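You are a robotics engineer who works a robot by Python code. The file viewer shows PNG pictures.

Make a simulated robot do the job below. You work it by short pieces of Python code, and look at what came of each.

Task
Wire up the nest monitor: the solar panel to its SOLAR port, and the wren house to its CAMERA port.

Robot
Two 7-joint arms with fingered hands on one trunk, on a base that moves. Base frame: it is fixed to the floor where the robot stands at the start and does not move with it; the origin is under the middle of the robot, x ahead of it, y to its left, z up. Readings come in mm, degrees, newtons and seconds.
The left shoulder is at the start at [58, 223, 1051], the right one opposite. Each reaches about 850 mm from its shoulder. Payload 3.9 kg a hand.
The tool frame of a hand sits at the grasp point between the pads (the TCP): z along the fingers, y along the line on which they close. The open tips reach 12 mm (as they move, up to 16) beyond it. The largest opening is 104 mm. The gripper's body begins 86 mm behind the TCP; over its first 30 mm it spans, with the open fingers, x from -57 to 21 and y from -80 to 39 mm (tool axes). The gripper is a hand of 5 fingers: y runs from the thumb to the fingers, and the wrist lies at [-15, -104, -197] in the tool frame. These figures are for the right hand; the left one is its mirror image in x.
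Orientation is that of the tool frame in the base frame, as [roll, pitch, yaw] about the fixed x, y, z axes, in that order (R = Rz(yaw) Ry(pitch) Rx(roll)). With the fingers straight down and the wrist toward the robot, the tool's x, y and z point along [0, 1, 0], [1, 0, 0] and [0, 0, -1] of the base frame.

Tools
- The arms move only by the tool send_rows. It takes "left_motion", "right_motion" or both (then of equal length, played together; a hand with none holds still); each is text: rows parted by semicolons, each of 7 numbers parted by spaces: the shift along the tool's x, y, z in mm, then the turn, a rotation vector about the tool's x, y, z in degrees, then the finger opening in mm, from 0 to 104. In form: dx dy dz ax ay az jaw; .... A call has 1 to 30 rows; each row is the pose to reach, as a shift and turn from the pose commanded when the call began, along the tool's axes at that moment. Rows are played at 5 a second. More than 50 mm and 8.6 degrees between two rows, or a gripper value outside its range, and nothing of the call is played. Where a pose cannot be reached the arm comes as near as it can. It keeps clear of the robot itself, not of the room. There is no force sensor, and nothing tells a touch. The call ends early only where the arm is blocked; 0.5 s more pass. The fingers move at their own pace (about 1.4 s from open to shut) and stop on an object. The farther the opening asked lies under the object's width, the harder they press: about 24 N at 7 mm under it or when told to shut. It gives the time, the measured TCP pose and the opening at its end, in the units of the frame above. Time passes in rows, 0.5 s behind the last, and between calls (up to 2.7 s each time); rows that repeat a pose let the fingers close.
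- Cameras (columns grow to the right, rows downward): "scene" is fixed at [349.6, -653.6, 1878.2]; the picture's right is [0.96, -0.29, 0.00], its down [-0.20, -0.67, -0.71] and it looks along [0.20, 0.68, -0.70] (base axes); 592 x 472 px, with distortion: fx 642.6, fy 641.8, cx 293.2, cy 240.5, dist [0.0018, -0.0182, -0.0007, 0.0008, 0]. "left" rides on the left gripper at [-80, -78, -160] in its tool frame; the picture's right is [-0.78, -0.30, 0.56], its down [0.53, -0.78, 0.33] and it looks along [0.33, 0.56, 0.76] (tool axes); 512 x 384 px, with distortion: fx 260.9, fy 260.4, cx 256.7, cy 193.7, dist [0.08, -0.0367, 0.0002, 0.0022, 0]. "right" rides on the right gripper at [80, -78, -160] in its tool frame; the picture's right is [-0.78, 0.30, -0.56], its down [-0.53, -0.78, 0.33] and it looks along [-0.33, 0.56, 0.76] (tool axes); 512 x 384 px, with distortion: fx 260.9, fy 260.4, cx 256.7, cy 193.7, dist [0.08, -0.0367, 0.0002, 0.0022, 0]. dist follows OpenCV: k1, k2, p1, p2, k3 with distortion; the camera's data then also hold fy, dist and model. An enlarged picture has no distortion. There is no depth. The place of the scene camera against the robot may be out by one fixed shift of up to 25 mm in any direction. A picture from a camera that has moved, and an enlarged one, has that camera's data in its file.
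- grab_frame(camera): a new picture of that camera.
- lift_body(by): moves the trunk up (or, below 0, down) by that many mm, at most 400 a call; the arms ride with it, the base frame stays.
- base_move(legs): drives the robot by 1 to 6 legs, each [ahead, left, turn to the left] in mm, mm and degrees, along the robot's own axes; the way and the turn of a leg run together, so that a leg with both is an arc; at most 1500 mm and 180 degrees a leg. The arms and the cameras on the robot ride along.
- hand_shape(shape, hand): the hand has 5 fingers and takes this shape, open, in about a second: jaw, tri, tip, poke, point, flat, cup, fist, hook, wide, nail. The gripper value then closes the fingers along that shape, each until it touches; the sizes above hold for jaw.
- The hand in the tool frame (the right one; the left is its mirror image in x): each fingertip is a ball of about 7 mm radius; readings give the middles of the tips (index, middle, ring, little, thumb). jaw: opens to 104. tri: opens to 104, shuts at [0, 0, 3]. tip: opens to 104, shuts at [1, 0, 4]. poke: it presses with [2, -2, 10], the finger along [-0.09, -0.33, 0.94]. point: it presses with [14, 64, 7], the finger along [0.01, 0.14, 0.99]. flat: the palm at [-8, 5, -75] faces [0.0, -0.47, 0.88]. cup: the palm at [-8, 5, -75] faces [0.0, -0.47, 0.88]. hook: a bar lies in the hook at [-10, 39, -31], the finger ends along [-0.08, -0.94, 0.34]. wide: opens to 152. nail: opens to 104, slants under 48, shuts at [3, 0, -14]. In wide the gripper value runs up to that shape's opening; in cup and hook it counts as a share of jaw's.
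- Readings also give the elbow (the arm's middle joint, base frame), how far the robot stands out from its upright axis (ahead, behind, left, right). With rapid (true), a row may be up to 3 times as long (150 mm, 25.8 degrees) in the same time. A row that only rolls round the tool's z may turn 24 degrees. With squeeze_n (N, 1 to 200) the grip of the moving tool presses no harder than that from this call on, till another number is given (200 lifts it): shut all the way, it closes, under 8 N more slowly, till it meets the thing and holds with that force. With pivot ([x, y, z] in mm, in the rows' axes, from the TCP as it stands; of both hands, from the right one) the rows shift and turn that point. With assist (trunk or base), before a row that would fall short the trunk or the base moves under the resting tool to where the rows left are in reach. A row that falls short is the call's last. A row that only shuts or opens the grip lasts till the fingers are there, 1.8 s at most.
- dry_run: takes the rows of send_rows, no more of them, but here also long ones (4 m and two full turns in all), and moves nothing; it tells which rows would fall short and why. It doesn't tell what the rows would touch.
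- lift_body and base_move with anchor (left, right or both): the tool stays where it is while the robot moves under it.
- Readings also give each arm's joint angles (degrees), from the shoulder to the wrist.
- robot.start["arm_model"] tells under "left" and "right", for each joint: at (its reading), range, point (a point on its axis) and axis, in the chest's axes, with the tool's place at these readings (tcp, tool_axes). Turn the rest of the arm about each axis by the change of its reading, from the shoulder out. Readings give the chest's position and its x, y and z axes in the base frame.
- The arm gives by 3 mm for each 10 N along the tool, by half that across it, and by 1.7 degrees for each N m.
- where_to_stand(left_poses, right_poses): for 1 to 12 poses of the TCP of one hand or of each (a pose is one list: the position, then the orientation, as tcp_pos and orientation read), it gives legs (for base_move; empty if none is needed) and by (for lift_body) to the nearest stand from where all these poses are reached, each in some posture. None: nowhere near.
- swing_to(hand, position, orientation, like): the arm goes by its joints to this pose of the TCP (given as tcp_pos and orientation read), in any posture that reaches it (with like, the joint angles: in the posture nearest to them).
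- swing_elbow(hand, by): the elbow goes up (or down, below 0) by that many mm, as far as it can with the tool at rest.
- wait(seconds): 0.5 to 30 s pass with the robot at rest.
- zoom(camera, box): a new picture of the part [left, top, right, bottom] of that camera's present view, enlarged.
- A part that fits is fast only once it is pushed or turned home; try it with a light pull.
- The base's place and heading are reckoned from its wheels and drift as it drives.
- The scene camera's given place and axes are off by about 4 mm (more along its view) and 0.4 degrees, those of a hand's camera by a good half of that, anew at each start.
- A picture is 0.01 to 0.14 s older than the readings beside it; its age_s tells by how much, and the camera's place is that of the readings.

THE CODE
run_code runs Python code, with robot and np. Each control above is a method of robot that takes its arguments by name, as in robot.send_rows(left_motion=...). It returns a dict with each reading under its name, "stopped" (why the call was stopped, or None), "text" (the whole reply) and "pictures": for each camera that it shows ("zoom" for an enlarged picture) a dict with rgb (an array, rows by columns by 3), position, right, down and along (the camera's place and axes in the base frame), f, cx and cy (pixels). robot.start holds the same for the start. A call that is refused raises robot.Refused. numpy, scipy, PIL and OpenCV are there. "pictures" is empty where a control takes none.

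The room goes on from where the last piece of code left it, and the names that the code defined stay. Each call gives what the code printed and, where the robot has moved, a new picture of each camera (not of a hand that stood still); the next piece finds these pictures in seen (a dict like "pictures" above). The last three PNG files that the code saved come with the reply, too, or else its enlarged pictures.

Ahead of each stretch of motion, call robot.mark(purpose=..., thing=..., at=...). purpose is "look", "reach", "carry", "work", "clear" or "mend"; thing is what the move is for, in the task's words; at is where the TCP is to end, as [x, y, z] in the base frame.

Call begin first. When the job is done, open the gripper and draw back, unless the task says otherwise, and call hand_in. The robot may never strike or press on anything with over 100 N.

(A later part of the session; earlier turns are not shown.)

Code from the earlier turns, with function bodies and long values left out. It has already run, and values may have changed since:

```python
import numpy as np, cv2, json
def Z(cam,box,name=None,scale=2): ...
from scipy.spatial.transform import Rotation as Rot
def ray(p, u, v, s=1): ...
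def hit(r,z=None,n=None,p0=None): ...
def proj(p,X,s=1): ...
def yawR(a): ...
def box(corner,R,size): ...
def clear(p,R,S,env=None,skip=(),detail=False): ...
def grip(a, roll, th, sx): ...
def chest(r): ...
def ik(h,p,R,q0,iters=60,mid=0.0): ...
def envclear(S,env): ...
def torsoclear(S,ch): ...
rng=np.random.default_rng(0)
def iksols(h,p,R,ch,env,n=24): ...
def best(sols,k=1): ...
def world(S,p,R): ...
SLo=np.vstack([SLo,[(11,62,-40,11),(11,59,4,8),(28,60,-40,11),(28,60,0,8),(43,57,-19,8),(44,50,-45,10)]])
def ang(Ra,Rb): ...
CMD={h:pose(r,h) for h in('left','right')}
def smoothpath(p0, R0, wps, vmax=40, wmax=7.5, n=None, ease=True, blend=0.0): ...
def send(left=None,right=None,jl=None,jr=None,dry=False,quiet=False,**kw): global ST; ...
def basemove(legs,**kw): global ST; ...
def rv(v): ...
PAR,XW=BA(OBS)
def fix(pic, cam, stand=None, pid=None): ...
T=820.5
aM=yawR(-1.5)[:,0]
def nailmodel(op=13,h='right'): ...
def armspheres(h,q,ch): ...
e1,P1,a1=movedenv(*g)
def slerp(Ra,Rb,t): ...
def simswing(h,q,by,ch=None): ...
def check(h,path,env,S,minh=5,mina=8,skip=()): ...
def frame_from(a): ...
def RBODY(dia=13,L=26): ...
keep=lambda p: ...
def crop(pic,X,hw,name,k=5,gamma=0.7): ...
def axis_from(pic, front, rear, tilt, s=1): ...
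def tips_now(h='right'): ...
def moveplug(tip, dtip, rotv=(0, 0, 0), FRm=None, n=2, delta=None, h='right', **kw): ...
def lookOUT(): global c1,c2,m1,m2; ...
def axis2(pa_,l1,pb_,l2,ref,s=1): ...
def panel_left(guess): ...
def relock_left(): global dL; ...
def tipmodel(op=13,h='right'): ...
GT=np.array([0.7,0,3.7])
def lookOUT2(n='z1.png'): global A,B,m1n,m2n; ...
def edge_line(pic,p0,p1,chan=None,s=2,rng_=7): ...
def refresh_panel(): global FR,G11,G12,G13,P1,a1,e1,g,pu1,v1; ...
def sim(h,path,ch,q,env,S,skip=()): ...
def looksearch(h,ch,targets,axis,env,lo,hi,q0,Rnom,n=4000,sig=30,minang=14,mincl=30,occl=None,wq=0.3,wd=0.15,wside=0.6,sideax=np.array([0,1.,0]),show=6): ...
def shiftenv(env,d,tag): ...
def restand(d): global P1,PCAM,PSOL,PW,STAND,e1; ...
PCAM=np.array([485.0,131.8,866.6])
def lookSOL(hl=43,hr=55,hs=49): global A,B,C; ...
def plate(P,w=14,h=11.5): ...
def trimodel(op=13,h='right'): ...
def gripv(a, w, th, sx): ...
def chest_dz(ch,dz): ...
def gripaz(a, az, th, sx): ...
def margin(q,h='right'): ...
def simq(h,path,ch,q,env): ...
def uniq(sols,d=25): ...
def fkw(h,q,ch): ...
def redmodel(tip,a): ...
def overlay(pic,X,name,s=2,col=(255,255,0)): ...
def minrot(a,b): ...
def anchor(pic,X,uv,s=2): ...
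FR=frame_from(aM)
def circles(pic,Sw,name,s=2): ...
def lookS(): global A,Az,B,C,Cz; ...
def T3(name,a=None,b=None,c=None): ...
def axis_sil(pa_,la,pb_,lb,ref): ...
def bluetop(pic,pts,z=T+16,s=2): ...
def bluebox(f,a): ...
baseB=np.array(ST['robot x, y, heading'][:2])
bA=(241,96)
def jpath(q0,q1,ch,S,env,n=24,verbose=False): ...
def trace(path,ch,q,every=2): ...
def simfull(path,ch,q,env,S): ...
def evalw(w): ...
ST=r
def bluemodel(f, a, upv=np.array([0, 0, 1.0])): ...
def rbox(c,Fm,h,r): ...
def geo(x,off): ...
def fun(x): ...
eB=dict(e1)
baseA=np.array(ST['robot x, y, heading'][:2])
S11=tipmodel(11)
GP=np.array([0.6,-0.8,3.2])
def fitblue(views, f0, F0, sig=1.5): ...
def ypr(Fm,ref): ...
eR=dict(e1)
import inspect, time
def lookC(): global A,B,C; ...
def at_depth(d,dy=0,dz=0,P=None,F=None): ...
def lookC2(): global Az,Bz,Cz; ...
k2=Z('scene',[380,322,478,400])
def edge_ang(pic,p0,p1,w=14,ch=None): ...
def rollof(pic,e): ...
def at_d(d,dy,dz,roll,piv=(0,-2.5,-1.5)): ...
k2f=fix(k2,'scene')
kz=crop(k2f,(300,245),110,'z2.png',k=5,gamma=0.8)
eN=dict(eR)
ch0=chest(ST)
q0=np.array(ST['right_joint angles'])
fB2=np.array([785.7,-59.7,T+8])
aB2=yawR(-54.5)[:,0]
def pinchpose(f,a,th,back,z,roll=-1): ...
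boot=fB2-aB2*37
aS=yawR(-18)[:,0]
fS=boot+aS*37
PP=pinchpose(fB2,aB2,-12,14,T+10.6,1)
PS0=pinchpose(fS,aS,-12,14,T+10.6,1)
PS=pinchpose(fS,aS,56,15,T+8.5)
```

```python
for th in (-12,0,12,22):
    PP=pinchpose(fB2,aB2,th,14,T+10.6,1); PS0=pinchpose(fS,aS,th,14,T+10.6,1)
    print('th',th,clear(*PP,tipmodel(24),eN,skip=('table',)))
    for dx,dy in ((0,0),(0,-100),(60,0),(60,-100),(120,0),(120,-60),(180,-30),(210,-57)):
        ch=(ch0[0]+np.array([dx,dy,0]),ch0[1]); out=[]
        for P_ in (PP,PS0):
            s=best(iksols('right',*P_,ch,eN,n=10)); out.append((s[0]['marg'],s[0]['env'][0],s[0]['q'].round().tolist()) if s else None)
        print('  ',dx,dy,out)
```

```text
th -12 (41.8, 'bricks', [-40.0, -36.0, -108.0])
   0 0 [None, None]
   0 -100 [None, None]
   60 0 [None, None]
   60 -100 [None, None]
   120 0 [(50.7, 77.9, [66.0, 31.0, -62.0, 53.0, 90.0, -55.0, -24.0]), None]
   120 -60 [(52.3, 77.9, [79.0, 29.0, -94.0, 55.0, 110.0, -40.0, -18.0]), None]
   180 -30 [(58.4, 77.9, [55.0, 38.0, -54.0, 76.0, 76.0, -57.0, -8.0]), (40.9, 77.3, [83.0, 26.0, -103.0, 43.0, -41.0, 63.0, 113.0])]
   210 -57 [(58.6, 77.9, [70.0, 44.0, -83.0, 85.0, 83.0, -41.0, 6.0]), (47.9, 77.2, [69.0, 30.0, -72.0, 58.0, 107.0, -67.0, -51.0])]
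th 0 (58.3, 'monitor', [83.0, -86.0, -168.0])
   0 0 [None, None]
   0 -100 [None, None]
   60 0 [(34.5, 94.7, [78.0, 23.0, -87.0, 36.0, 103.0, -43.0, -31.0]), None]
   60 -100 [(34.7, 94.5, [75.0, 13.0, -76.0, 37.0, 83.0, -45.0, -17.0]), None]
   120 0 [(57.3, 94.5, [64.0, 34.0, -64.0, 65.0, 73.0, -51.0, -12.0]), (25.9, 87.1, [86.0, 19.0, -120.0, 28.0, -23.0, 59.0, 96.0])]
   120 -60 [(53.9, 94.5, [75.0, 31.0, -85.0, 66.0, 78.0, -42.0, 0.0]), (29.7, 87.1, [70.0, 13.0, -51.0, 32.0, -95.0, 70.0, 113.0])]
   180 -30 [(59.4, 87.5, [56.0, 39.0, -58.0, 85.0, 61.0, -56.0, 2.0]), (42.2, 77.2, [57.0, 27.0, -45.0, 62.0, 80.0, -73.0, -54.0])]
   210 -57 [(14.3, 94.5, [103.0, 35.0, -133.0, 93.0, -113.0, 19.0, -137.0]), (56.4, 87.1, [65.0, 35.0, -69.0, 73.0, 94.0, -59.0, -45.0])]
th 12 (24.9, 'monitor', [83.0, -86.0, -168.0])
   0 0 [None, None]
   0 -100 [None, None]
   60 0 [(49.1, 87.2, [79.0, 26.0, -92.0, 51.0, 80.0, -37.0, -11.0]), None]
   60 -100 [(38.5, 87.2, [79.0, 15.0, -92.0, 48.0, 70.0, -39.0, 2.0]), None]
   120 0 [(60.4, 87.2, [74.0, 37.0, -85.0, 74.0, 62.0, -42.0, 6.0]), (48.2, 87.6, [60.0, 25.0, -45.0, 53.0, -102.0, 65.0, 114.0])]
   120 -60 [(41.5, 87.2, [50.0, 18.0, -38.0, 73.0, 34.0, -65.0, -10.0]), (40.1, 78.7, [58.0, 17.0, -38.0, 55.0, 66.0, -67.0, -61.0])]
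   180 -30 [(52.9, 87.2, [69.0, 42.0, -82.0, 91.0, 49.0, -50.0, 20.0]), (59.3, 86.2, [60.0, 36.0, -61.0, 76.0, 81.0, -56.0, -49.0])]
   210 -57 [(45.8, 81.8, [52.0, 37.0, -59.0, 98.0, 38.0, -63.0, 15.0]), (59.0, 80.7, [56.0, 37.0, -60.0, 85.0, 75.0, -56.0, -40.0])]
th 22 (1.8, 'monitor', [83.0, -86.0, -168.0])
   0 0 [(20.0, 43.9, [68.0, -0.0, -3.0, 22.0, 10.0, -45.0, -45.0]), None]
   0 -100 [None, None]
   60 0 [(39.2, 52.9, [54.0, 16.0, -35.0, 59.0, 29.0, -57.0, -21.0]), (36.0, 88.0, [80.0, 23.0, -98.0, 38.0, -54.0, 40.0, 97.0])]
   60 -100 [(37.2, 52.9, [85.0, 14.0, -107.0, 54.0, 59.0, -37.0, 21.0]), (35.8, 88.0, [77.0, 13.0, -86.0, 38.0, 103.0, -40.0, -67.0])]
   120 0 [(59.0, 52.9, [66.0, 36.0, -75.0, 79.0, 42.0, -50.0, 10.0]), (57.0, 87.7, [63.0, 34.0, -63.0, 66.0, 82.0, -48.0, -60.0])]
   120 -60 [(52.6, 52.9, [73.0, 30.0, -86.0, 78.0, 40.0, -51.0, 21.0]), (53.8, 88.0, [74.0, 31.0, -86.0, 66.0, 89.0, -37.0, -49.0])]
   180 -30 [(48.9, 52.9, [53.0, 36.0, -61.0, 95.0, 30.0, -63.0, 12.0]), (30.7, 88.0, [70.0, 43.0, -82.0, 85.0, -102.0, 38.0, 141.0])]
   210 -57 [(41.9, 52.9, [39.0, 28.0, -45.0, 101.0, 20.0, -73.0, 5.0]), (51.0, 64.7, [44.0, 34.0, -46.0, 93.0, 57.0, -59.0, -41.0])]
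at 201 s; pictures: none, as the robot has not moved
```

```python
S24=tipmodel(24); S34=tipmodel(34)
pc,Rc=CMD['right']
print('open in place',clear(pc+np.array([1.5,0,0]),Rc,S34,eN,detail=True))
TH1=8
PP=pinchpose(fB2,aB2,TH1,14,T+10.6,1); PS0=pinchpose(fS,aS,TH1,14,T+10.6,1); PS=pinchpose(fS,aS,56,15,T+8.5)
def swingpath(f,a,th0,th1,z0,z1,n,back=(14,15),r0=1):
    out=[]
    for t in np.linspace(0,1,n+1)[1:]:
        out.append(pinchpose(f,a,th0+(th1-th0)*t,back[0]+(back[1]-back[0])*t,z0+(z1-z0)*t,r0+(-1-r0)*t))
    return out
for DX,DY in ((130,0),(150,0),(150,30),(170,0)):
    D=np.array([DX,DY,0.])
    H1=(PP[0]-D+np.array([0,-20,100]),PP[1])
    wps=[(pc+np.array([-32,0,14]),Rc),(np.array([420,70,905.]),slerp(Rc,PP[1],0.12)),(np.array([450,-40,930.]),slerp(Rc,PP[1],0.45)),(np.array([540,-85,935.]),slerp(Rc,PP[1],0.8)),H1]
    p1=smoothpath(pc,Rc,wps,vmax=42,wmax=7.8,blend=0.8)
    q1,i1=sim('right',p1[1:],ch0,q0,eN,S34); print(DX,DY,len(p1),i1)
    sw=[(H1[0]+D*t,H1[1]) for t in np.linspace(0,1,8)]; print('  drive',min(clear(*x,S34,eN)[:2] for x in sw),[envclear(armspheres('right',q1,(ch0[0]+D*t,ch0[1]))[0],eN) for t in (0.5,1)])
    ch=(ch0[0]+D,ch0[1])
    p2=smoothpath(H1[0]+D,H1[1],[(PP[0]+[0,0,25],PP[1]),PP]); q2,i2=sim('right',p2,ch,q1,eN,S24,skip=('table',)); print('  ',i2)
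    p3=smoothpath(*PP,[PS0]); q3,i3=sim('right',p3,ch,q2,eN,S11,skip=('table',)); print('  ',i3)
    p4=swingpath(fS,aS,TH1,56,T+10.6,T+8.5,7); q4,i4=sim('right',p4,ch,q3,eN,S24,skip=('table',)); print('  ',i4)
```

```text
open in place {'monitor': (-3.0, [1.0, 23.0, 4.0]), 'sbase': (227.4, [1.0, 23.0, 4.0]), 'panel': (257.8, [1.0, 23.0, 4.0]), 'wren': (174.6, [4.0, 35.0, -35.0]), 'roof': (211.6, [-46.0, 18.0, -74.0]), 'table': (32.0, [4.0, 35.0, -35.0]), 'rail': (411.5, [1.0, 23.0, 4.0]), 'wall': (437.5, [1.0, 23.0, 4.0]), 'teal': (281.1, [0.0, -23.0, 3.0]), 'bricks': (334.0, [0.0, -23.0, 3.0]), 'redplug': (2.5, [6.0, 33.0, -49.0]), 'redcable': (-3.2, [6.0, 33.0, -49.0]), 'B1': (-2.4, [-9.0, 1.0, -31.0])}
130 0 14 {'ok': True, 'hand': (5.7, 'B1', 0), 'arm': (132.3, 'monitor', 10), 'm': 2, 'torso': 34.7, 'q': [79.0, 43.0, -76.0, 79.0, 72.0, -55.0, -1.0], 'elb': [295.0, -279.0, 1117.0]}
  drive (66.9, 'monitor') [(135.1, 'monitor'), (150.9, 'monitor')]
   {'ok': True, 'hand': (35.5, 'monitor', 2), 'arm': (101.1, 'monitor', 3), 'm': 62, 'torso': 210.1, 'q': [70.0, 39.0, -79.0, 74.0, 65.0, -45.0, 2.0], 'elb': [428.0, -258.0, 1074.0]}
   {'ok': True, 'hand': (39.5, 'monitor', 0), 'arm': (89.9, 'bricks', 6), 'm': 50, 'torso': 190.4, 'q': [71.0, 30.0, -71.0, 52.0, 101.0, -57.0, -66.0], 'elb': [452.0, -217.0, 1068.0]}
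   {'ok': True, 'hand': (61.9, 'monitor', 6), 'arm': (62.3, 'monitor', 6), 'm': 55, 'torso': 199.4, 'q': [52.0, 42.0, -70.0, 89.0, 19.0, -26.0, -20.0], 'elb': [377.0, -277.0, 1011.0]}
150 0 14 {'ok': True, 'hand': (4.6, 'B1', 0), 'arm': (132.8, 'monitor', 10), 'm': 2, 'torso': 34.7, 'q': [78.0, 46.0, -76.0, 85.0, 70.0, -56.0, 3.0], 'elb': [283.0, -292.0, 1117.0]}
  drive (56.9, 'monitor') [(134.7, 'monitor'), (150.9, 'monitor')]
   {'ok': True, 'hand': (35.5, 'monitor', 2), 'arm': (101.1, 'monitor', 3), 'm': 59, 'torso': 216.8, 'q': [70.0, 42.0, -79.0, 81.0, 62.0, -45.0, 6.0], 'elb': [437.0, -272.0, 1074.0]}
   {'ok': True, 'hand': (39.5, 'monitor', 0), 'arm': (89.9, 'bricks', 6), 'm': 58, 'torso': 200.6, 'q': [70.0, 35.0, -73.0, 60.0, 100.0, -55.0, -61.0], 'elb': [459.0, -239.0, 1069.0]}
   {'ok': True, 'hand': (61.9, 'monitor', 6), 'arm': (62.3, 'monitor', 6), 'm': 50, 'torso': 208.4, 'q': [51.0, 45.0, -70.0, 94.0, 15.0, -28.0, -15.0], 'elb': [386.0, -287.0, 1012.0]}
150 30 14 {'ok': True, 'hand': (4.6, 'B1', 0), 'arm': (139.2, 'monitor', 9), 'm': 2, 'torso': 34.7, 'q': [78.0, 49.0, -76.0, 84.0, 74.0, -54.0, -2.0], 'elb': [272.0, -304.0, 1120.0]}
  drive (73.4, 'monitor') [(146.9, 'monitor'), (150.9, 'monitor')]
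   {'ok': True, 'hand': (35.5, 'monitor', 2), 'arm': (101.1, 'monitor', 3), 'm': 60, 'torso': 223.9, 'q': [70.0, 45.0, -79.0, 80.0, 66.0, -44.0, 1.0], 'elb': [427.0, -256.0, 1079.0]}
   {'ok': True, 'hand': (39.5, 'monitor', 0), 'arm': (89.9, 'bricks', 6), 'm': 56, 'torso': 205.6, 'q': [70.0, 37.0, -73.0, 58.0, 103.0, -56.0, -65.0], 'elb': [453.0, -220.0, 1071.0]}
   {'ok': True, 'hand': (61.9, 'monitor', 6), 'arm': (62.3, 'monitor', 6), 'm': 51, 'torso': 213.9, 'q': [49.0, 48.0, -68.0, 93.0, 19.0, -25.0, -20.0], 'elb': [373.0, -271.0, 1017.0]}
170 0 14 {'ok': True, 'hand': (4.6, 'B1', 0), 'arm': (134.1, 'monitor', 10), 'm': 2, 'torso': 34.7, 'q': [78.0, 49.0, -76.0, 91.0, 69.0, -56.0, 6.0], 'elb': [272.0, -303.0, 1117.0]}
  drive (51.6, 'monitor') [(134.7, 'monitor'), (150.9, 'monitor')]
   {'ok': True, 'hand': (35.5, 'monitor', 2), 'arm': (101.1, 'monitor', 3), 'm': 53, 'torso': 222.9, 'q': [69.0, 44.0, -79.0, 86.0, 60.0, -46.0, 10.0], 'elb': [446.0, -285.0, 1074.0]}
   {'ok': True, 'hand': (39.5, 'monitor', 0), 'arm': (89.9, 'bricks', 6), 'm': 59, 'torso': 209.6, 'q': [70.0, 38.0, -75.0, 67.0, 100.0, -53.0, -57.0], 'elb': [467.0, -258.0, 1071.0]}
   {'ok': True, 'hand': (61.9, 'monitor', 6), 'arm': (62.3, 'monitor', 6), 'm': 46, 'torso': 216.5, 'q': [49.0, 47.0, -71.0, 98.0, 11.0, -30.0, -11.0], 'elb': [396.0, -297.0, 1014.0]}
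at 201 s; pictures: none, as the robot has not moved
```

```python
D=np.array([135,0,0.]); ch=(ch0[0]+D,ch0[1])
H1=(PP[0]-D+np.array([0,-20,100]),PP[1])
res=[]
for it in range(60):
    w=[(pc+np.array([-14,-1,20])+rng.normal(0,1,3)*[3,1,3],slerp(Rc,PP[1],0.03)),(np.array([440,85,915.])+rng.normal(0,1,3)*[6,10,12],slerp(Rc,PP[1],rng.uniform(0.12,0.3))),(np.array([458,-25,930.])+rng.normal(0,1,3)*[12,15,12],slerp(Rc,PP[1],rng.uniform(0.4,0.65))),(np.array([540,-80,935.])+rng.normal(0,1,3)*[12,12,8],slerp(Rc,PP[1],rng.uniform(0.7,0.9))),H1]
    p1=smoothpath(pc+[-2,0,0],Rc,w,vmax=42,wmax=7.8,blend=0.7)
    q1,i1=sim('right',p1[1:],ch0,q0,eN,S24)
    hc=min(clear(*x,S24,eN)[0] for x in p1[3:])
    res.append((min(i1['m']*1.5,hc,i1['torso'])-len(p1)*0.7,p1,i1,hc,w))
res.sort(key=lambda t:-t[0])
for r_ in res[:3]: print(round(r_[0],1),len(r_[1]),r_[2],r_[3])
p1=res[0][1]; q1=trace(p1,ch0,q0,1)
print([clear(*x,S24,eN)[:2] for x in p1])
```

```text
-0.1 13 {'ok': True, 'hand': (9.0, 'monitor', 4), 'arm': (135.3, 'monitor', 9), 'm': 7, 'torso': 56.1, 'q': [74.0, 43.0, -68.0, 81.0, 68.0, -59.0, -1.0], 'elb': [291.0, -278.0, 1099.0]} 9.0
-0.1 13 {'ok': True, 'hand': (10.7, 'monitor', 4), 'arm': (125.5, 'monitor', 8), 'm': 6, 'torso': 58.0, 'q': [74.0, 43.0, -68.0, 81.0, 68.0, -59.0, -1.0], 'elb': [291.0, -278.0, 1100.0]} 10.7
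-0.8 14 {'ok': True, 'hand': (10.6, 'monitor', 3), 'arm': (135.7, 'monitor', 12), 'm': 6, 'torso': 58.6, 'q': [77.0, 43.0, -73.0, 81.0, 70.0, -57.0, -0.0], 'elb': [292.0, -280.0, 1109.0]} 10.6
   0 [460. 133. 878.] [  51.   27. -100.  119.  -38.  -78.    8.] True (181.8, 'table')
   1 [448. 119. 895.] [ 51.  29. -96. 126. -32. -82.   8.] True (194.2, 'monitor')
   2 [441. 100. 905.] [ 51.  32. -92. 131. -25. -84.  10.] True (196.7, 'monitor')
   3 [444.  69. 912.] [ 52.  38. -87. 135. -17. -83.  13.] True (188.6, 'monitor')
   4 [454.  29. 917.] [ 53.  46. -82. 137.  -7. -78.  16.] True (171.2, 'monitor')
   5 [464. -10. 922.] [ 55.  54. -78. 137.   4. -71.  19.] True (160.8, 'monitor')
   6 [480. -37. 928.] [ 59.  59. -74. 134.  17. -65.  20.] True (151.0, 'monitor')
   7 [500. -55. 934.] [ 62.  61. -71. 129.  30. -61.  18.] True (142.1, 'monitor')
   8 [521. -72. 940.] [ 66.  61. -70. 122.  42. -59.  15.] True (142.3, 'monitor')
   9 [549. -80. 943.] [ 69.  59. -69. 112.  52. -58.  10.] True (140.6, 'monitor')
   10 [588. -76. 940.] [ 71.  52. -69. 100.  59. -58.   6.] True (135.3, 'monitor')
   11 [629. -70. 936.] [ 74.  45. -69.  86.  66. -58.   1.] True (135.7, 'monitor')
   12 [643. -68. 934.] [ 74.  43. -68.  81.  68. -59.  -1.] True (135.7, 'monitor')
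[(-0.4, 'B1'), (13.2, 'B1'), (26.0, 'B1'), (22.7, 'monitor'), (11.5, 'monitor'), (9.0, 'monitor'), (16.3, 'monitor'), (23.7, 'monitor'), (42.1, 'monitor'), (53.6, 'monitor'), (52.8, 'monitor'), (56.4, 'monitor'), (64.1, 'monitor')]
at 201 s; pictures: none, as the robot has not moved
```

```python
def mk(x):
    w=[(pc+np.array([-15,-1,20]),slerp(Rc,PP[1],0.02)),(x[0:3],rv(x[9:12])@slerp(Rc,PP[1],x[18])),(x[3:6],rv(x[12:15])@slerp(Rc,PP[1],x[19])),(x[6:9],rv(x[15:18])@slerp(Rc,PP[1],x[20])),H1]
    return smoothpath(pc+[-2,0,0],Rc,w,vmax=42,wmax=7.8,blend=0.7)
def sc(x):
    p1=mk(x); o=simfull(p1,ch0,q0,{k:eN[k] for k in('monitor','table','bricks')},S24)
    if o is None: return -1e3
    hc=min(clear(*y,S24,eN)[0] for y in p1[2:])
    return min(o[1]*1.6,hc,o[4],22)-len(p1)*0.7
x=np.r_[435,85,905,445,-20,915,530,-80,930,np.zeros(9),0.15,0.4,0.75]; sg=np.r_[np.ones(9)*7,np.ones(9)*3,np.ones(3)*0.04]; bs=sc(x); t0=time.time()
while time.time()-t0<35:
    y=x+rng.normal(0,1,21)*sg*(rng.random(21)<0.4); s=sc(y)
    if s>bs: x,bs=y,s
p1=mk(x); print(bs,len(p1)); q1=trace(p1,ch0,q0,1); print([clear(*y,S24,eN)[:2] for y in p1])
```

```text
12.200000000000001 14
   0 [459. 131. 876.] [  51.   28. -101.  119.  -40.  -78.    8.] True (181.4, 'table')
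   1 [443. 100. 880.] [  51.   34. -101.  125.  -39.  -78.    9.] True (201.1, 'table')
   2 [439.  62. 873.] [  51.   42. -101.  129.  -39.  -73.   14.] True (205.9, 'monitor')
   3 [445.  23. 862.] [  52.   51. -100.  130.  -37.  -65.   22.] True (199.7, 'monitor')
   4 [454. -11. 855.] [ 53.  58. -99. 130. -34. -56.  30.] True (192.5, 'table')
   5 [468. -31. 860.] [ 57.  62. -97. 129. -25. -51.  32.] True (184.0, 'monitor')
   6 [485. -43. 871.] [ 62.  63. -95. 128. -11. -48.  32.] True (166.0, 'monitor')
   7 [502. -55. 882.] [ 68.  64. -94. 126.   3. -45.  30.] True (149.8, 'monitor')
   8 [519. -66. 893.] [ 74.  64. -94. 122.  18. -43.  27.] True (138.5, 'monitor')
   9 [536. -78. 904.] [ 80.  64. -95. 118.  33. -41.  22.] True (135.7, 'monitor')
   10 [559. -84. 914.] [ 85.  61. -96. 110.  48. -41.  17.] True (133.1, 'monitor')
   11 [594. -78. 923.] [ 89.  55. -96.  99.  62. -42.  12.] True (130.0, 'monitor')
   12 [630. -71. 931.] [ 91.  47. -96.  86.  76. -45.   6.] True (134.0, 'monitor')
   13 [643. -68. 934.] [ 91.  44. -95.  81.  80. -46.   3.] True (135.8, 'monitor')
[(-2.8, 'B1'), (-0.7, 'B1'), (26.5, 'B1'), (22.7, 'monitor'), (24.1, 'monitor'), (25.6, 'monitor'), (23.4, 'monitor'), (29.1, 'monitor'), (37.2, 'monitor'), (50.9, 'monitor'), (58.4, 'monitor'), (55.8, 'monitor'), (57.2, 'monitor'), (64.1, 'monitor')]
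at 201 s; pictures: none, as the robot has not moved
```

```python
a_=np.array([470,25,826.])-np.array([446,134,866.]); L_=np.linalg.norm(a_)
eN['bluecable']=dict(c=np.array([458,79.5,846.]),R=frame_from(a_/L_),h=np.array([L_/2,14,10]))
def mk(x):
    w=[(pc+np.array([-14,0,26]),slerp(Rc,PP[1],0.02)),(x[0:3],rv(x[9:12])@slerp(Rc,PP[1],x[18])),(x[3:6],rv(x[12:15])@slerp(Rc,PP[1],x[19])),(x[6:9],rv(x[15:18])@slerp(Rc,PP[1],x[20])),H1]
    return [(pc+np.array([-7,0,9]),Rc)]+smoothpath(pc+[-7,0,9],Rc,w,vmax=42,wmax=7.8,blend=0.6)
x[2]=900;x[5]=900;x[8]=920; bs=sc(x); t0=time.time()
while time.time()-t0<40:
    y=x+rng.normal(0,1,21)*sg*(rng.random(21)<0.4); s=sc(y)
    if s>bs: x,bs=y,s
p1=mk(x); print(bs,len(p1)); q1=trace(p1,ch0,q0,1); print([clear(*y,S24,eN)[:2] for y in p1])
```

```text
10.8 16
   0 [464. 136. 872.] [  51.   27. -101.  117.  -41.  -77.    8.] True (173.7, 'table')
   1 [457. 130. 887.] [  51.   29. -100.  121.  -40.  -78.    8.] True (186.5, 'table')
   2 [448.  97. 904.] [  51.   38. -102.  126.  -48.  -73.   16.] True (198.6, 'table')
   3 [442.  60. 911.] [  50.   47. -103.  129.  -57.  -68.   26.] True (204.5, 'table')
   4 [445.  28. 897.] [  51.   53. -102.  130.  -54.  -64.   31.] True (204.1, 'table')
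   5 [451.  -3. 875.] [  53.   57. -102.  130.  -46.  -60.   34.] True (199.1, 'table')
   6 [459. -29. 867.] [  56.   61. -101.  130.  -37.  -55.   36.] True (194.2, 'table')
   7 [471. -49. 874.] [ 60.  65. -99. 130. -27. -49.  39.] True (192.9, 'monitor')
   8 [483. -68. 883.] [ 65.  69. -98. 129. -16. -42.  40.] True (187.9, 'monitor')
   9 [495. -87. 891.] [ 70.  72. -97. 127.  -3. -36.  38.] True (186.8, 'monitor')
   10 [ 507. -107.  900.] [ 77.  74. -99. 123.  13. -29.  32.] True (191.6, 'monitor')
   11 [ 526. -116.  909.] [  85.   72. -103.  118.   33.  -27.   24.] True (188.3, 'monitor')
   12 [ 559. -105.  916.] [  92.   65. -105.  110.   50.  -31.   18.] True (162.6, 'monitor')
   13 [595. -89. 924.] [  96.   56. -107.   99.   65.  -34.   13.] True (144.3, 'monitor')
   14 [631. -73. 932.] [  98.   47. -107.   86.   80.  -39.    7.] True (137.4, 'monitor')
   15 [643. -68. 934.] [  98.   43. -106.   81.   85.  -41.    4.] True (135.8, 'monitor')
[(-5.8, 'bluecable'), (5.9, 'B1'), (22.1, 'bluecable'), (27.8, 'monitor'), (23.5, 'monitor'), (22.4, 'monitor'), (30.5, 'monitor'), (36.9, 'monitor'), (49.3, 'table'), (57.4, 'table'), (65.7, 'table'), (74.1, 'table'), (82.6, 'table'), (69.5, 'monitor'), (60.5, 'monitor'), (64.1, 'monitor')]
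at 201 s; pictures: none, as the robot has not moved
```

```python
def sc(x):
    p1=mk(x); o=simfull(p1,ch0,q0,{k:eN[k] for k in('monitor','table','bricks')},S24)
    if o is None: return -1e3
    hc=min(clear(*y,S24,eN)[0] for y in p1[2:]); P_=np.array([y[0] for y in p1])
    Ln=np.linalg.norm(np.diff(P_,axis=0),axis=1).sum(); An=sum(ang(p1[i][1],p1[i+1][1]) for i in range(len(p1)-1)); dz=np.abs(np.diff(P_[:,2])).sum()
    return min(o[1]*2.0,hc,o[4],17)*2-Ln*0.05-An*0.15-dz*0.1
x=np.r_[440,85,900,450,-20,905,530,-75,920,np.zeros(9),0.1,0.35,0.75]; bs=sc(x); t0=time.time()
while time.time()-t0<45:
    y=x+rng.normal(0,1,21)*sg*(rng.random(21)<0.3)*0.8; s=sc(y)
    if s>bs: x,bs=y,s
p1=mk(x); print(bs,len(p1)); q1=trace(p1,ch0,q0,1); print([clear(*y,S24,eN)[:2] for y in p1])
```

```text
-3.2346001093821837 16
   0 [464. 136. 872.] [  51.   27. -101.  117.  -41.  -77.    8.] True (173.7, 'table')
   1 [456. 131. 886.] [  51.   28. -100.  121.  -38.  -79.    7.] True (188.8, 'table')
   2 [442. 101. 900.] [ 52.  34. -98. 129. -36. -79.   9.] True (203.8, 'monitor')
   3 [441.  64. 904.] [ 52.  42. -97. 133. -34. -76.  12.] True (204.0, 'monitor')
   4 [449.  25. 905.] [ 53.  49. -96. 134. -34. -72.  17.] True (198.4, 'monitor')
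   5 [458. -12. 905.] [ 54.  56. -95. 135. -32. -67.  21.] True (195.8, 'monitor')
   6 [474. -32. 910.] [ 57.  60. -93. 134. -24. -62.  24.] True (182.7, 'monitor')
   7 [493. -41. 916.] [ 61.  61. -90. 132. -12. -59.  25.] True (161.0, 'monitor')
   8 [513. -50. 923.] [ 66.  61. -88. 129.   1. -55.  25.] True (142.2, 'monitor')
   9 [532. -58. 928.] [ 70.  61. -86. 125.  14. -52.  24.] True (128.4, 'monitor')
   10 [553. -62. 931.] [ 74.  60. -86. 119.  26. -50.  21.] True (116.3, 'monitor')
   11 [574. -63. 932.] [ 78.  57. -86. 112.  38. -49.  18.] True (109.0, 'monitor')
   12 [594. -65. 932.] [ 81.  54. -86. 104.  49. -48.  14.] True (110.8, 'monitor')
   13 [615. -66. 933.] [ 83.  50. -86.  95.  61. -49.   9.] True (120.7, 'monitor')
   14 [636. -67. 934.] [ 84.  46. -85.  85.  72. -50.   4.] True (131.9, 'monitor')
   15 [643. -68. 934.] [ 84.  44. -85.  81.  75. -51.   2.] True (135.8, 'monitor')
[(-5.8, 'bluecable'), (5.2, 'B1'), (17.4, 'bluecable'), (26.8, 'monitor'), (17.3, 'monitor'), (18.6, 'monitor'), (20.3, 'monitor'), (17.2, 'monitor'), (18.0, 'monitor'), (23.0, 'monitor'), (28.4, 'monitor'), (32.0, 'monitor'), (36.5, 'monitor'), (41.8, 'monitor'), (56.4, 'monitor'), (64.1, 'monitor')]
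at 201 s; pictures: none, as the robot has not moved
```

```python
robot.mark(purpose='clear',thing='blue plug in the monitor CAMERA port',at=[float(v) for v in p1[2][0]])
r=send(right=[(pc+[1,0,0],Rc),(pc+[1,0,0],Rc),(pc+[-0.5,0,0],Rc),(pc+[-2.5,0,1],Rc)],jr=[8,15,20,23])
lookC2(); print(ST['right_fingertips'])
```

```text
right t 202.8 pos [468.7 135.8 865.6] err [ 0.35 -0.61  1.19] ang err [-0.11  0.24 -0.  ] open 25.0 q [51.0, 27.2, -101.0, 115.8, -41.0, -75.7, 9.3] elbow [271.2, -202.1, 967.6]
["right joints allow a turn about the tool's z of: [140.0, -160.0]"]
[[0.2, 20.3, 4.0], [-8.7, -4.3, -47.8], [-24.5, -6.5, -55.5], [-35.9, -7.6, -62.1], [1.0, -19.0, 2.8]]
at 203 s; pictures: scene, right, z1.png, z3.png, z2.png
```

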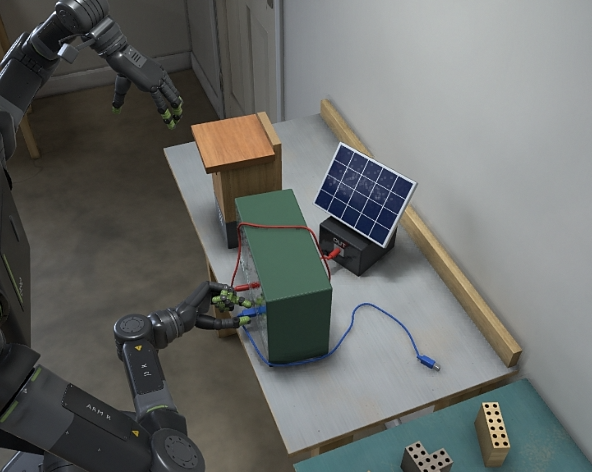

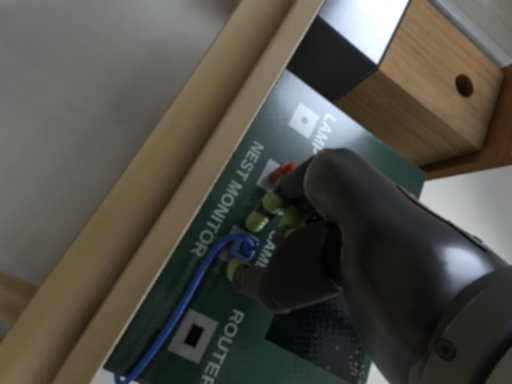

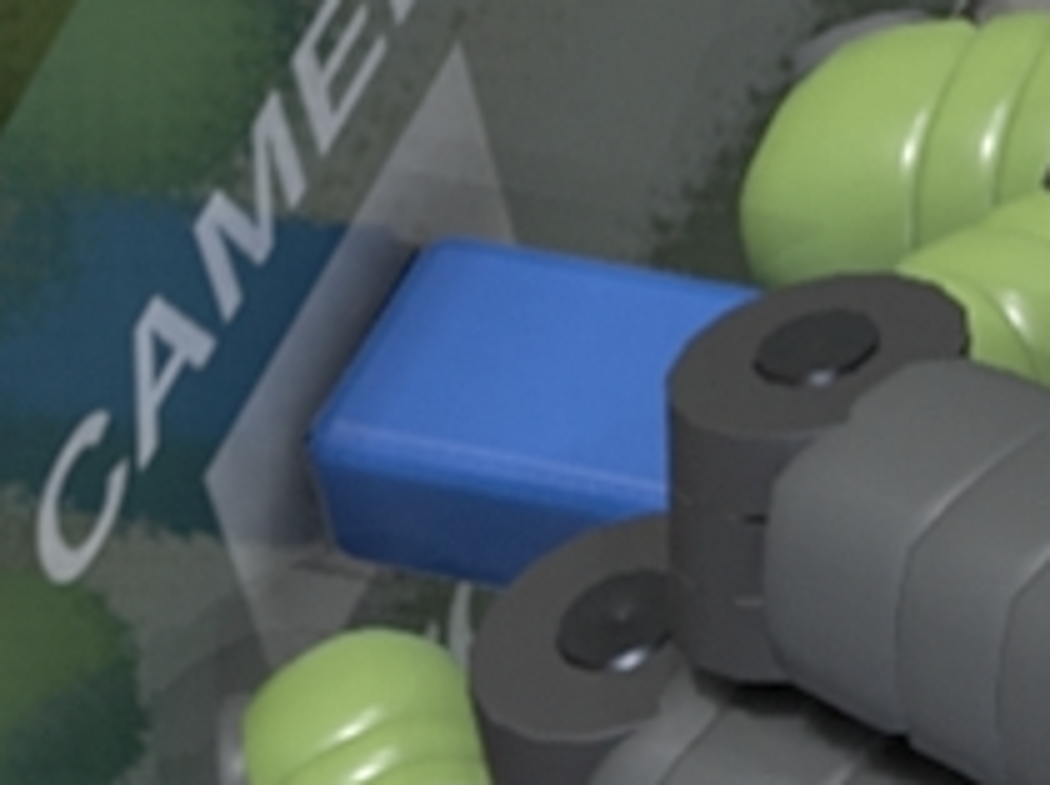

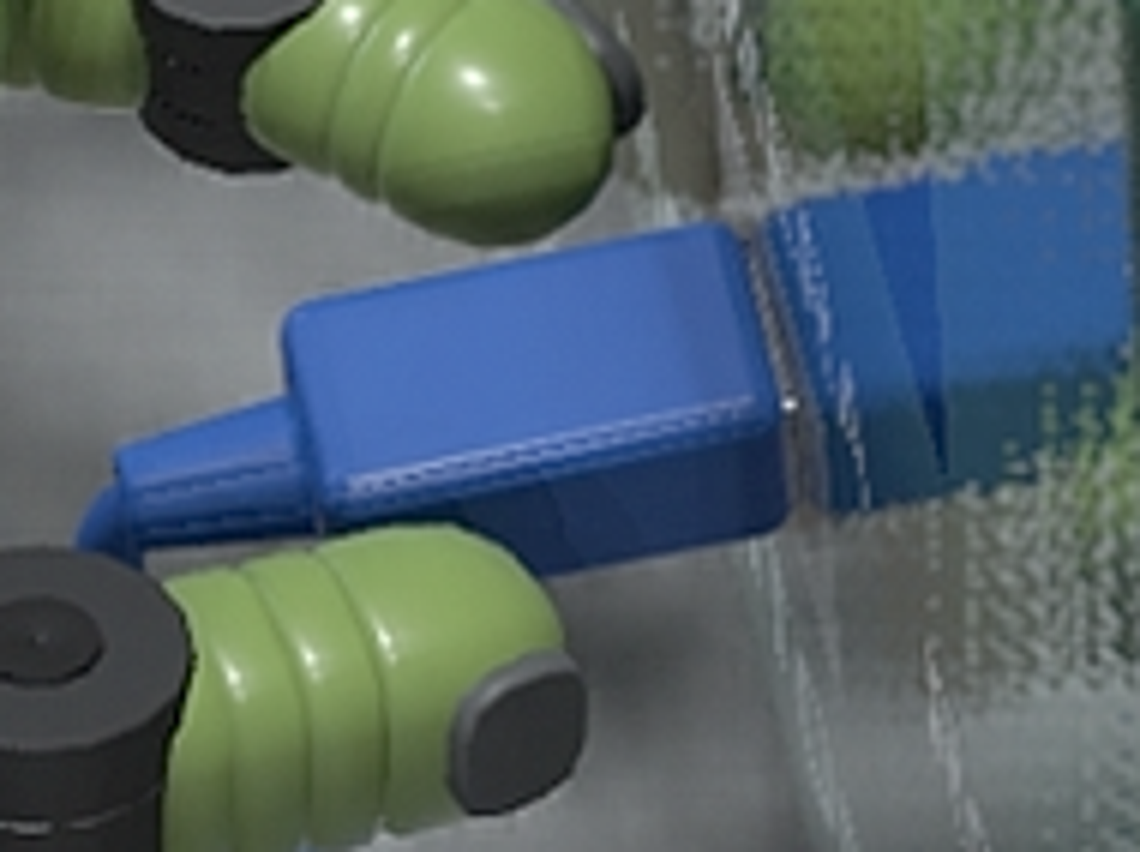

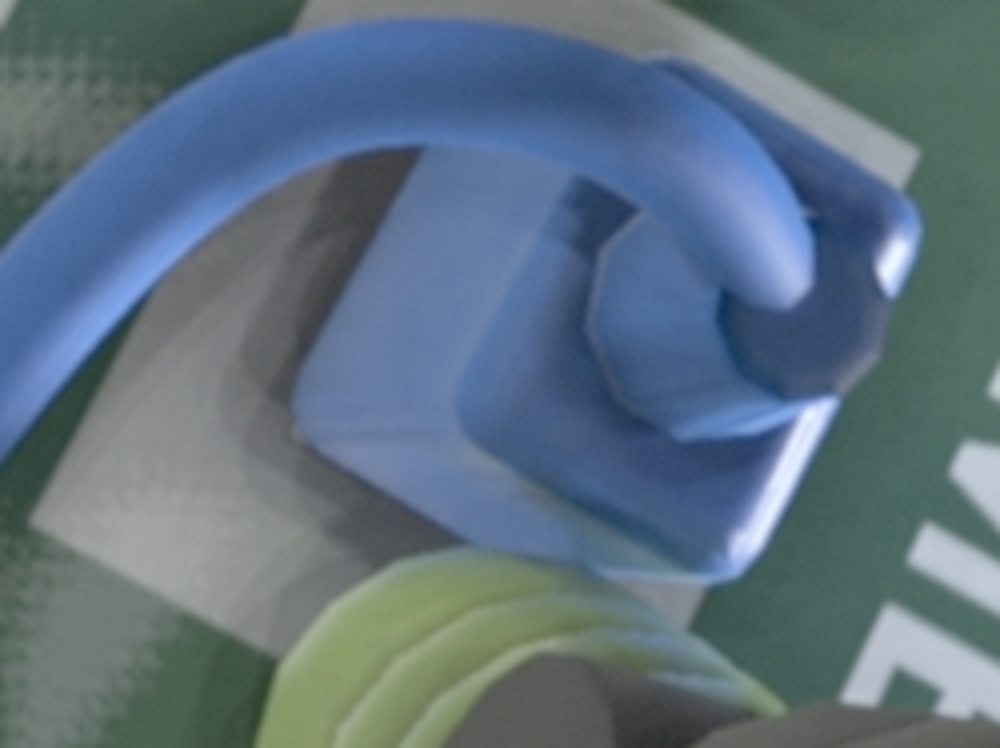

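```python
p1[1]=(p1[1][0]+[0,2,1],p1[1][1])
robot.mark(purpose='reach',thing='free blue plug',at=[float(v) for v in PP[0]])
r=send(right=p1,jr=24)
eN['B1']=eN['B1']
print(envclear(world(SLo,CMD['left'][0]+D,CMD['left'][1]),eN))
```

```text
right t 207.0 pos [642.8 -68.9 936.3] err [-0.46 -0.91  1.93] ang err [ 0.07  0.07 -0.06] open 24.0 q [84.8, 44.9, -84.4, 81.7, 75.3, -51.7, 2.1] elbow [294.2, -287.7, 1137.7]
["right joints allow a turn about the tool's z of: [150.0, -70.0]"]
(39.4, 'wren')
at 207 s; pictures: scene, right
```

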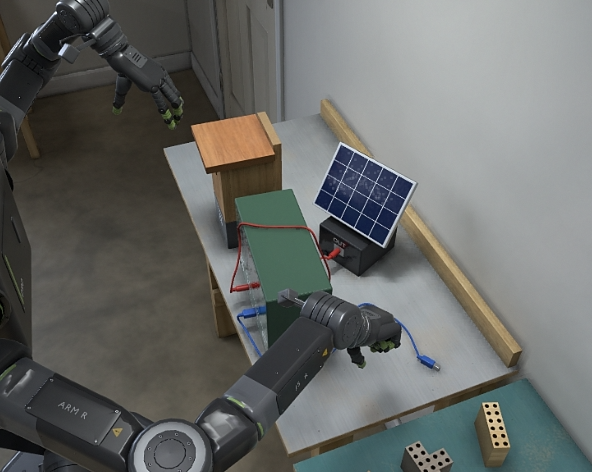

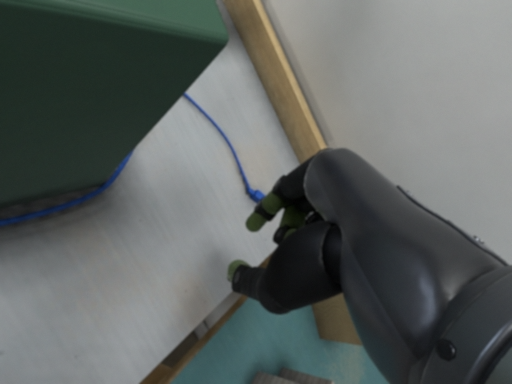

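```python
sc_=fix(seen['scene'],'scene')
print('trestle foot',hit(ray(sc_,219,337),0),hit(ray(sc_,232,333),0))
r=basemove([[135,0,0]])
```

```text
trestle foot [464.42 745.37   0.  ] [512.96 749.42   0.  ]
time_s: 209.0
left_tcp_pos: [489.5, 447.5, 1146.6]
left_orientation: [-174.5, -2.2, 59.3]
left_opening: 103.5
left_shape: jaw
left_fingertips: [[-5.4, 58.5, 2.7], [11.3, 58.9, 3.6], [28.2, 59.6, -0.5], [42.6, 57.1, -19.0], [-0.3, -58.9, 1.6]]
left_joint angles: [82.1, 74.7, -35.3, 125.6, 101.4, -98.7, 20.8]
left_elbow: [281.3, 688.2, 1167.7]
right_tcp_pos: [780.2, -68.2, 934.0]
right_orientation: [179.0, 7.9, 125.3]
right_opening: 24.0
right_shape: tip
right_fingertips: [[0.7, 18.9, 4.3], [-8.7, -4.3, -47.8], [-24.5, -6.5, -55.5], [-35.9, -7.9, -61.9], [0.4, -20.0, 2.7]]
right_joint angles: [84.8, 44.9, -84.4, 81.9, 75.1, -51.7, 2.3]
right_elbow: [430.1, -285.9, 1137.2]
robot x, y, heading: [161.8, 152.3, 0.2]
chest position: [146.4, 152.7, 1167.7]
chest axes: [[0.999, 0.0036, -0.0442], [-0.0036, 1.0, -0.0005], [0.0442, 0.0006, 0.999]]
at 209 s; pictures: scene, right, left
```

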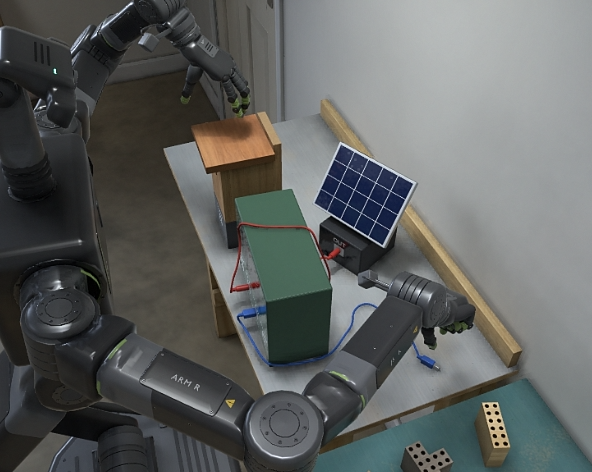

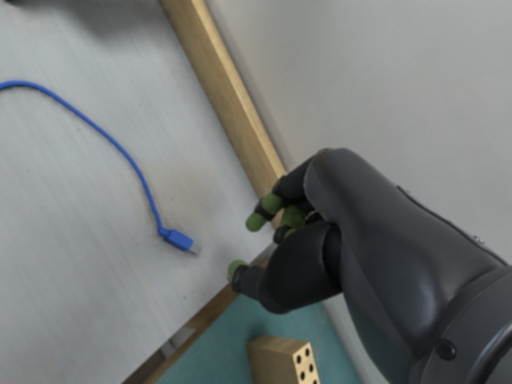

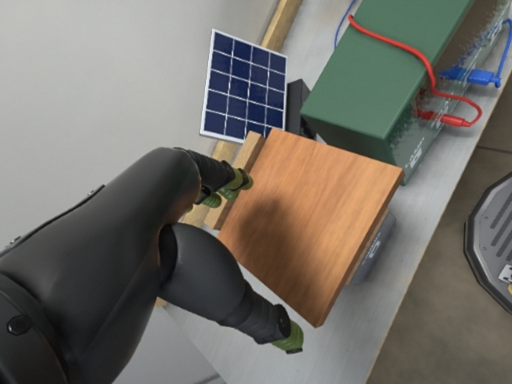

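```python
kb=fix(Z('right',[135,205,221,269],'z2.png'),'right')
ks=fix(Z('scene',[380,300,478,378],'z3.png'),'scene')
print(proj(kb,np.array([fB2+[0,0,8],fB2-aB2*25.6+[0,0,8]]),2))
```

```text
[[648.57 464.47]
 [395.29 310.21]]
at 209 s; pictures: z2.png, z3.png
```

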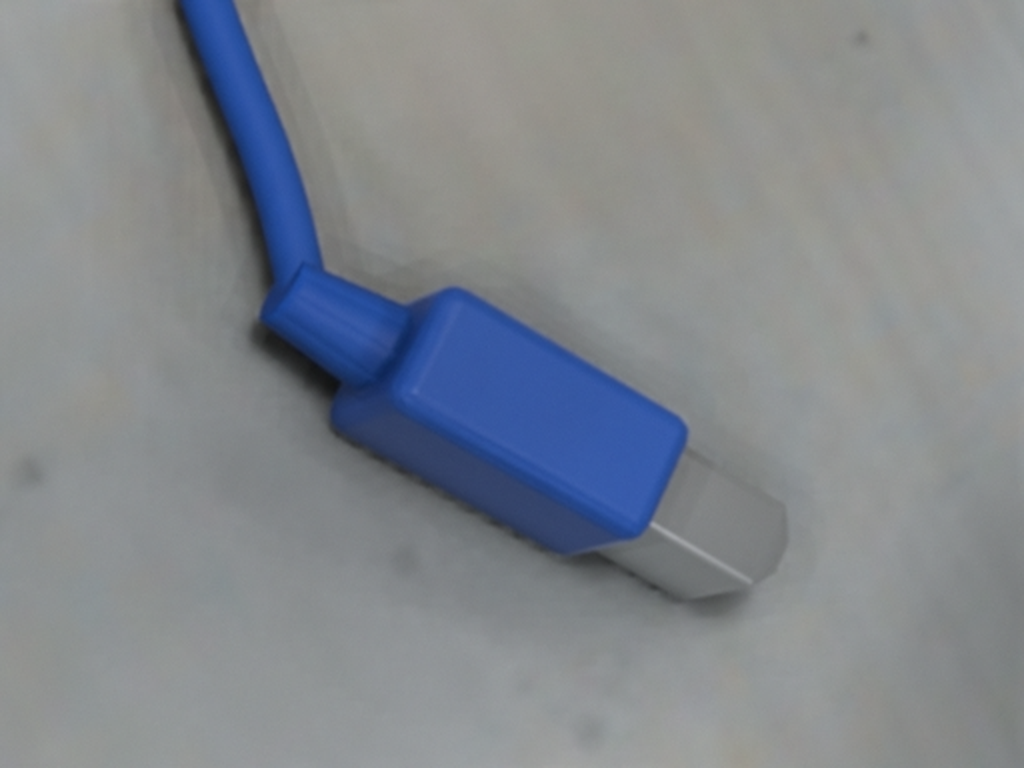

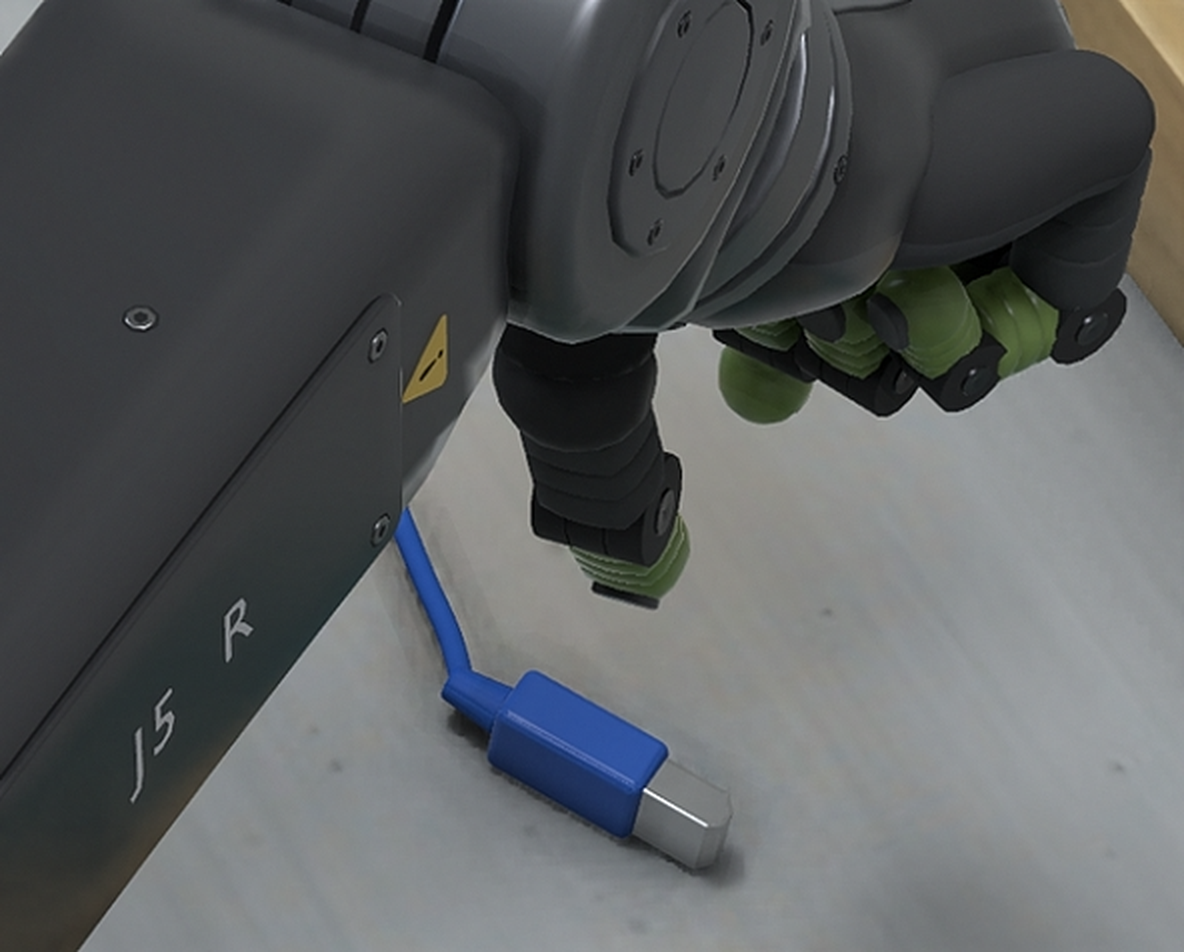

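```python
fb_,ab_=bluetop(kb,[(453,281),(387,402),(694,426),(634,547)])
fB2=0.7*fb_+0.3*fB2; aB2=yawR(0.5*(np.degrees(np.arctan2(ab_[1],ab_[0]))-54.5))[:,0]
PP=pinchpose(fB2,aB2,TH1,14,T+10.6,1); print(PP[0])
pa=smoothpath(*CMD['right'],[(PP[0]+[0,0,45],PP[1]),(PP[0]+[0,0,18],PP[1])],vmax=35,blend=0.5)
if check('right',pa,eN,S24): r=send(right=pa)
kb=fix(Z('right',[185,200,285,275],'z2.png'),'right')
ks=fix(Z('scene',[380,310,478,388],'z3.png'),'scene')
```

```text
front [786.23 -61.93 836.5 ] len 24.7 w 11.5 11.7 yaw -54.0
[778.58 -49.59 834.37]
check right True n 4 ik True hand (20.8, 'table', [1.0, 18.0, 4.0], 3) arm (105.3, 'monitor', 3) margin 60 torso 218.7 q_end [ 77.  41. -87.  78.  69. -43.   5.] elbow [ 437. -270. 1100.]
right t 210.8 pos [780.  -52.3 853.9] err [ 1.42 -2.71  1.53] ang err [-0.26  0.19  0.24] open 24.0 q [76.7, 41.4, -85.8, 78.5, 68.8, -44.1, 4.3] elbow [436.1, -272.0, 1096.2]
["right joints allow a turn about the tool's z of: [140.0, -70.0]"]
at 211 s; pictures: scene, right, z2.png, z3.png
```

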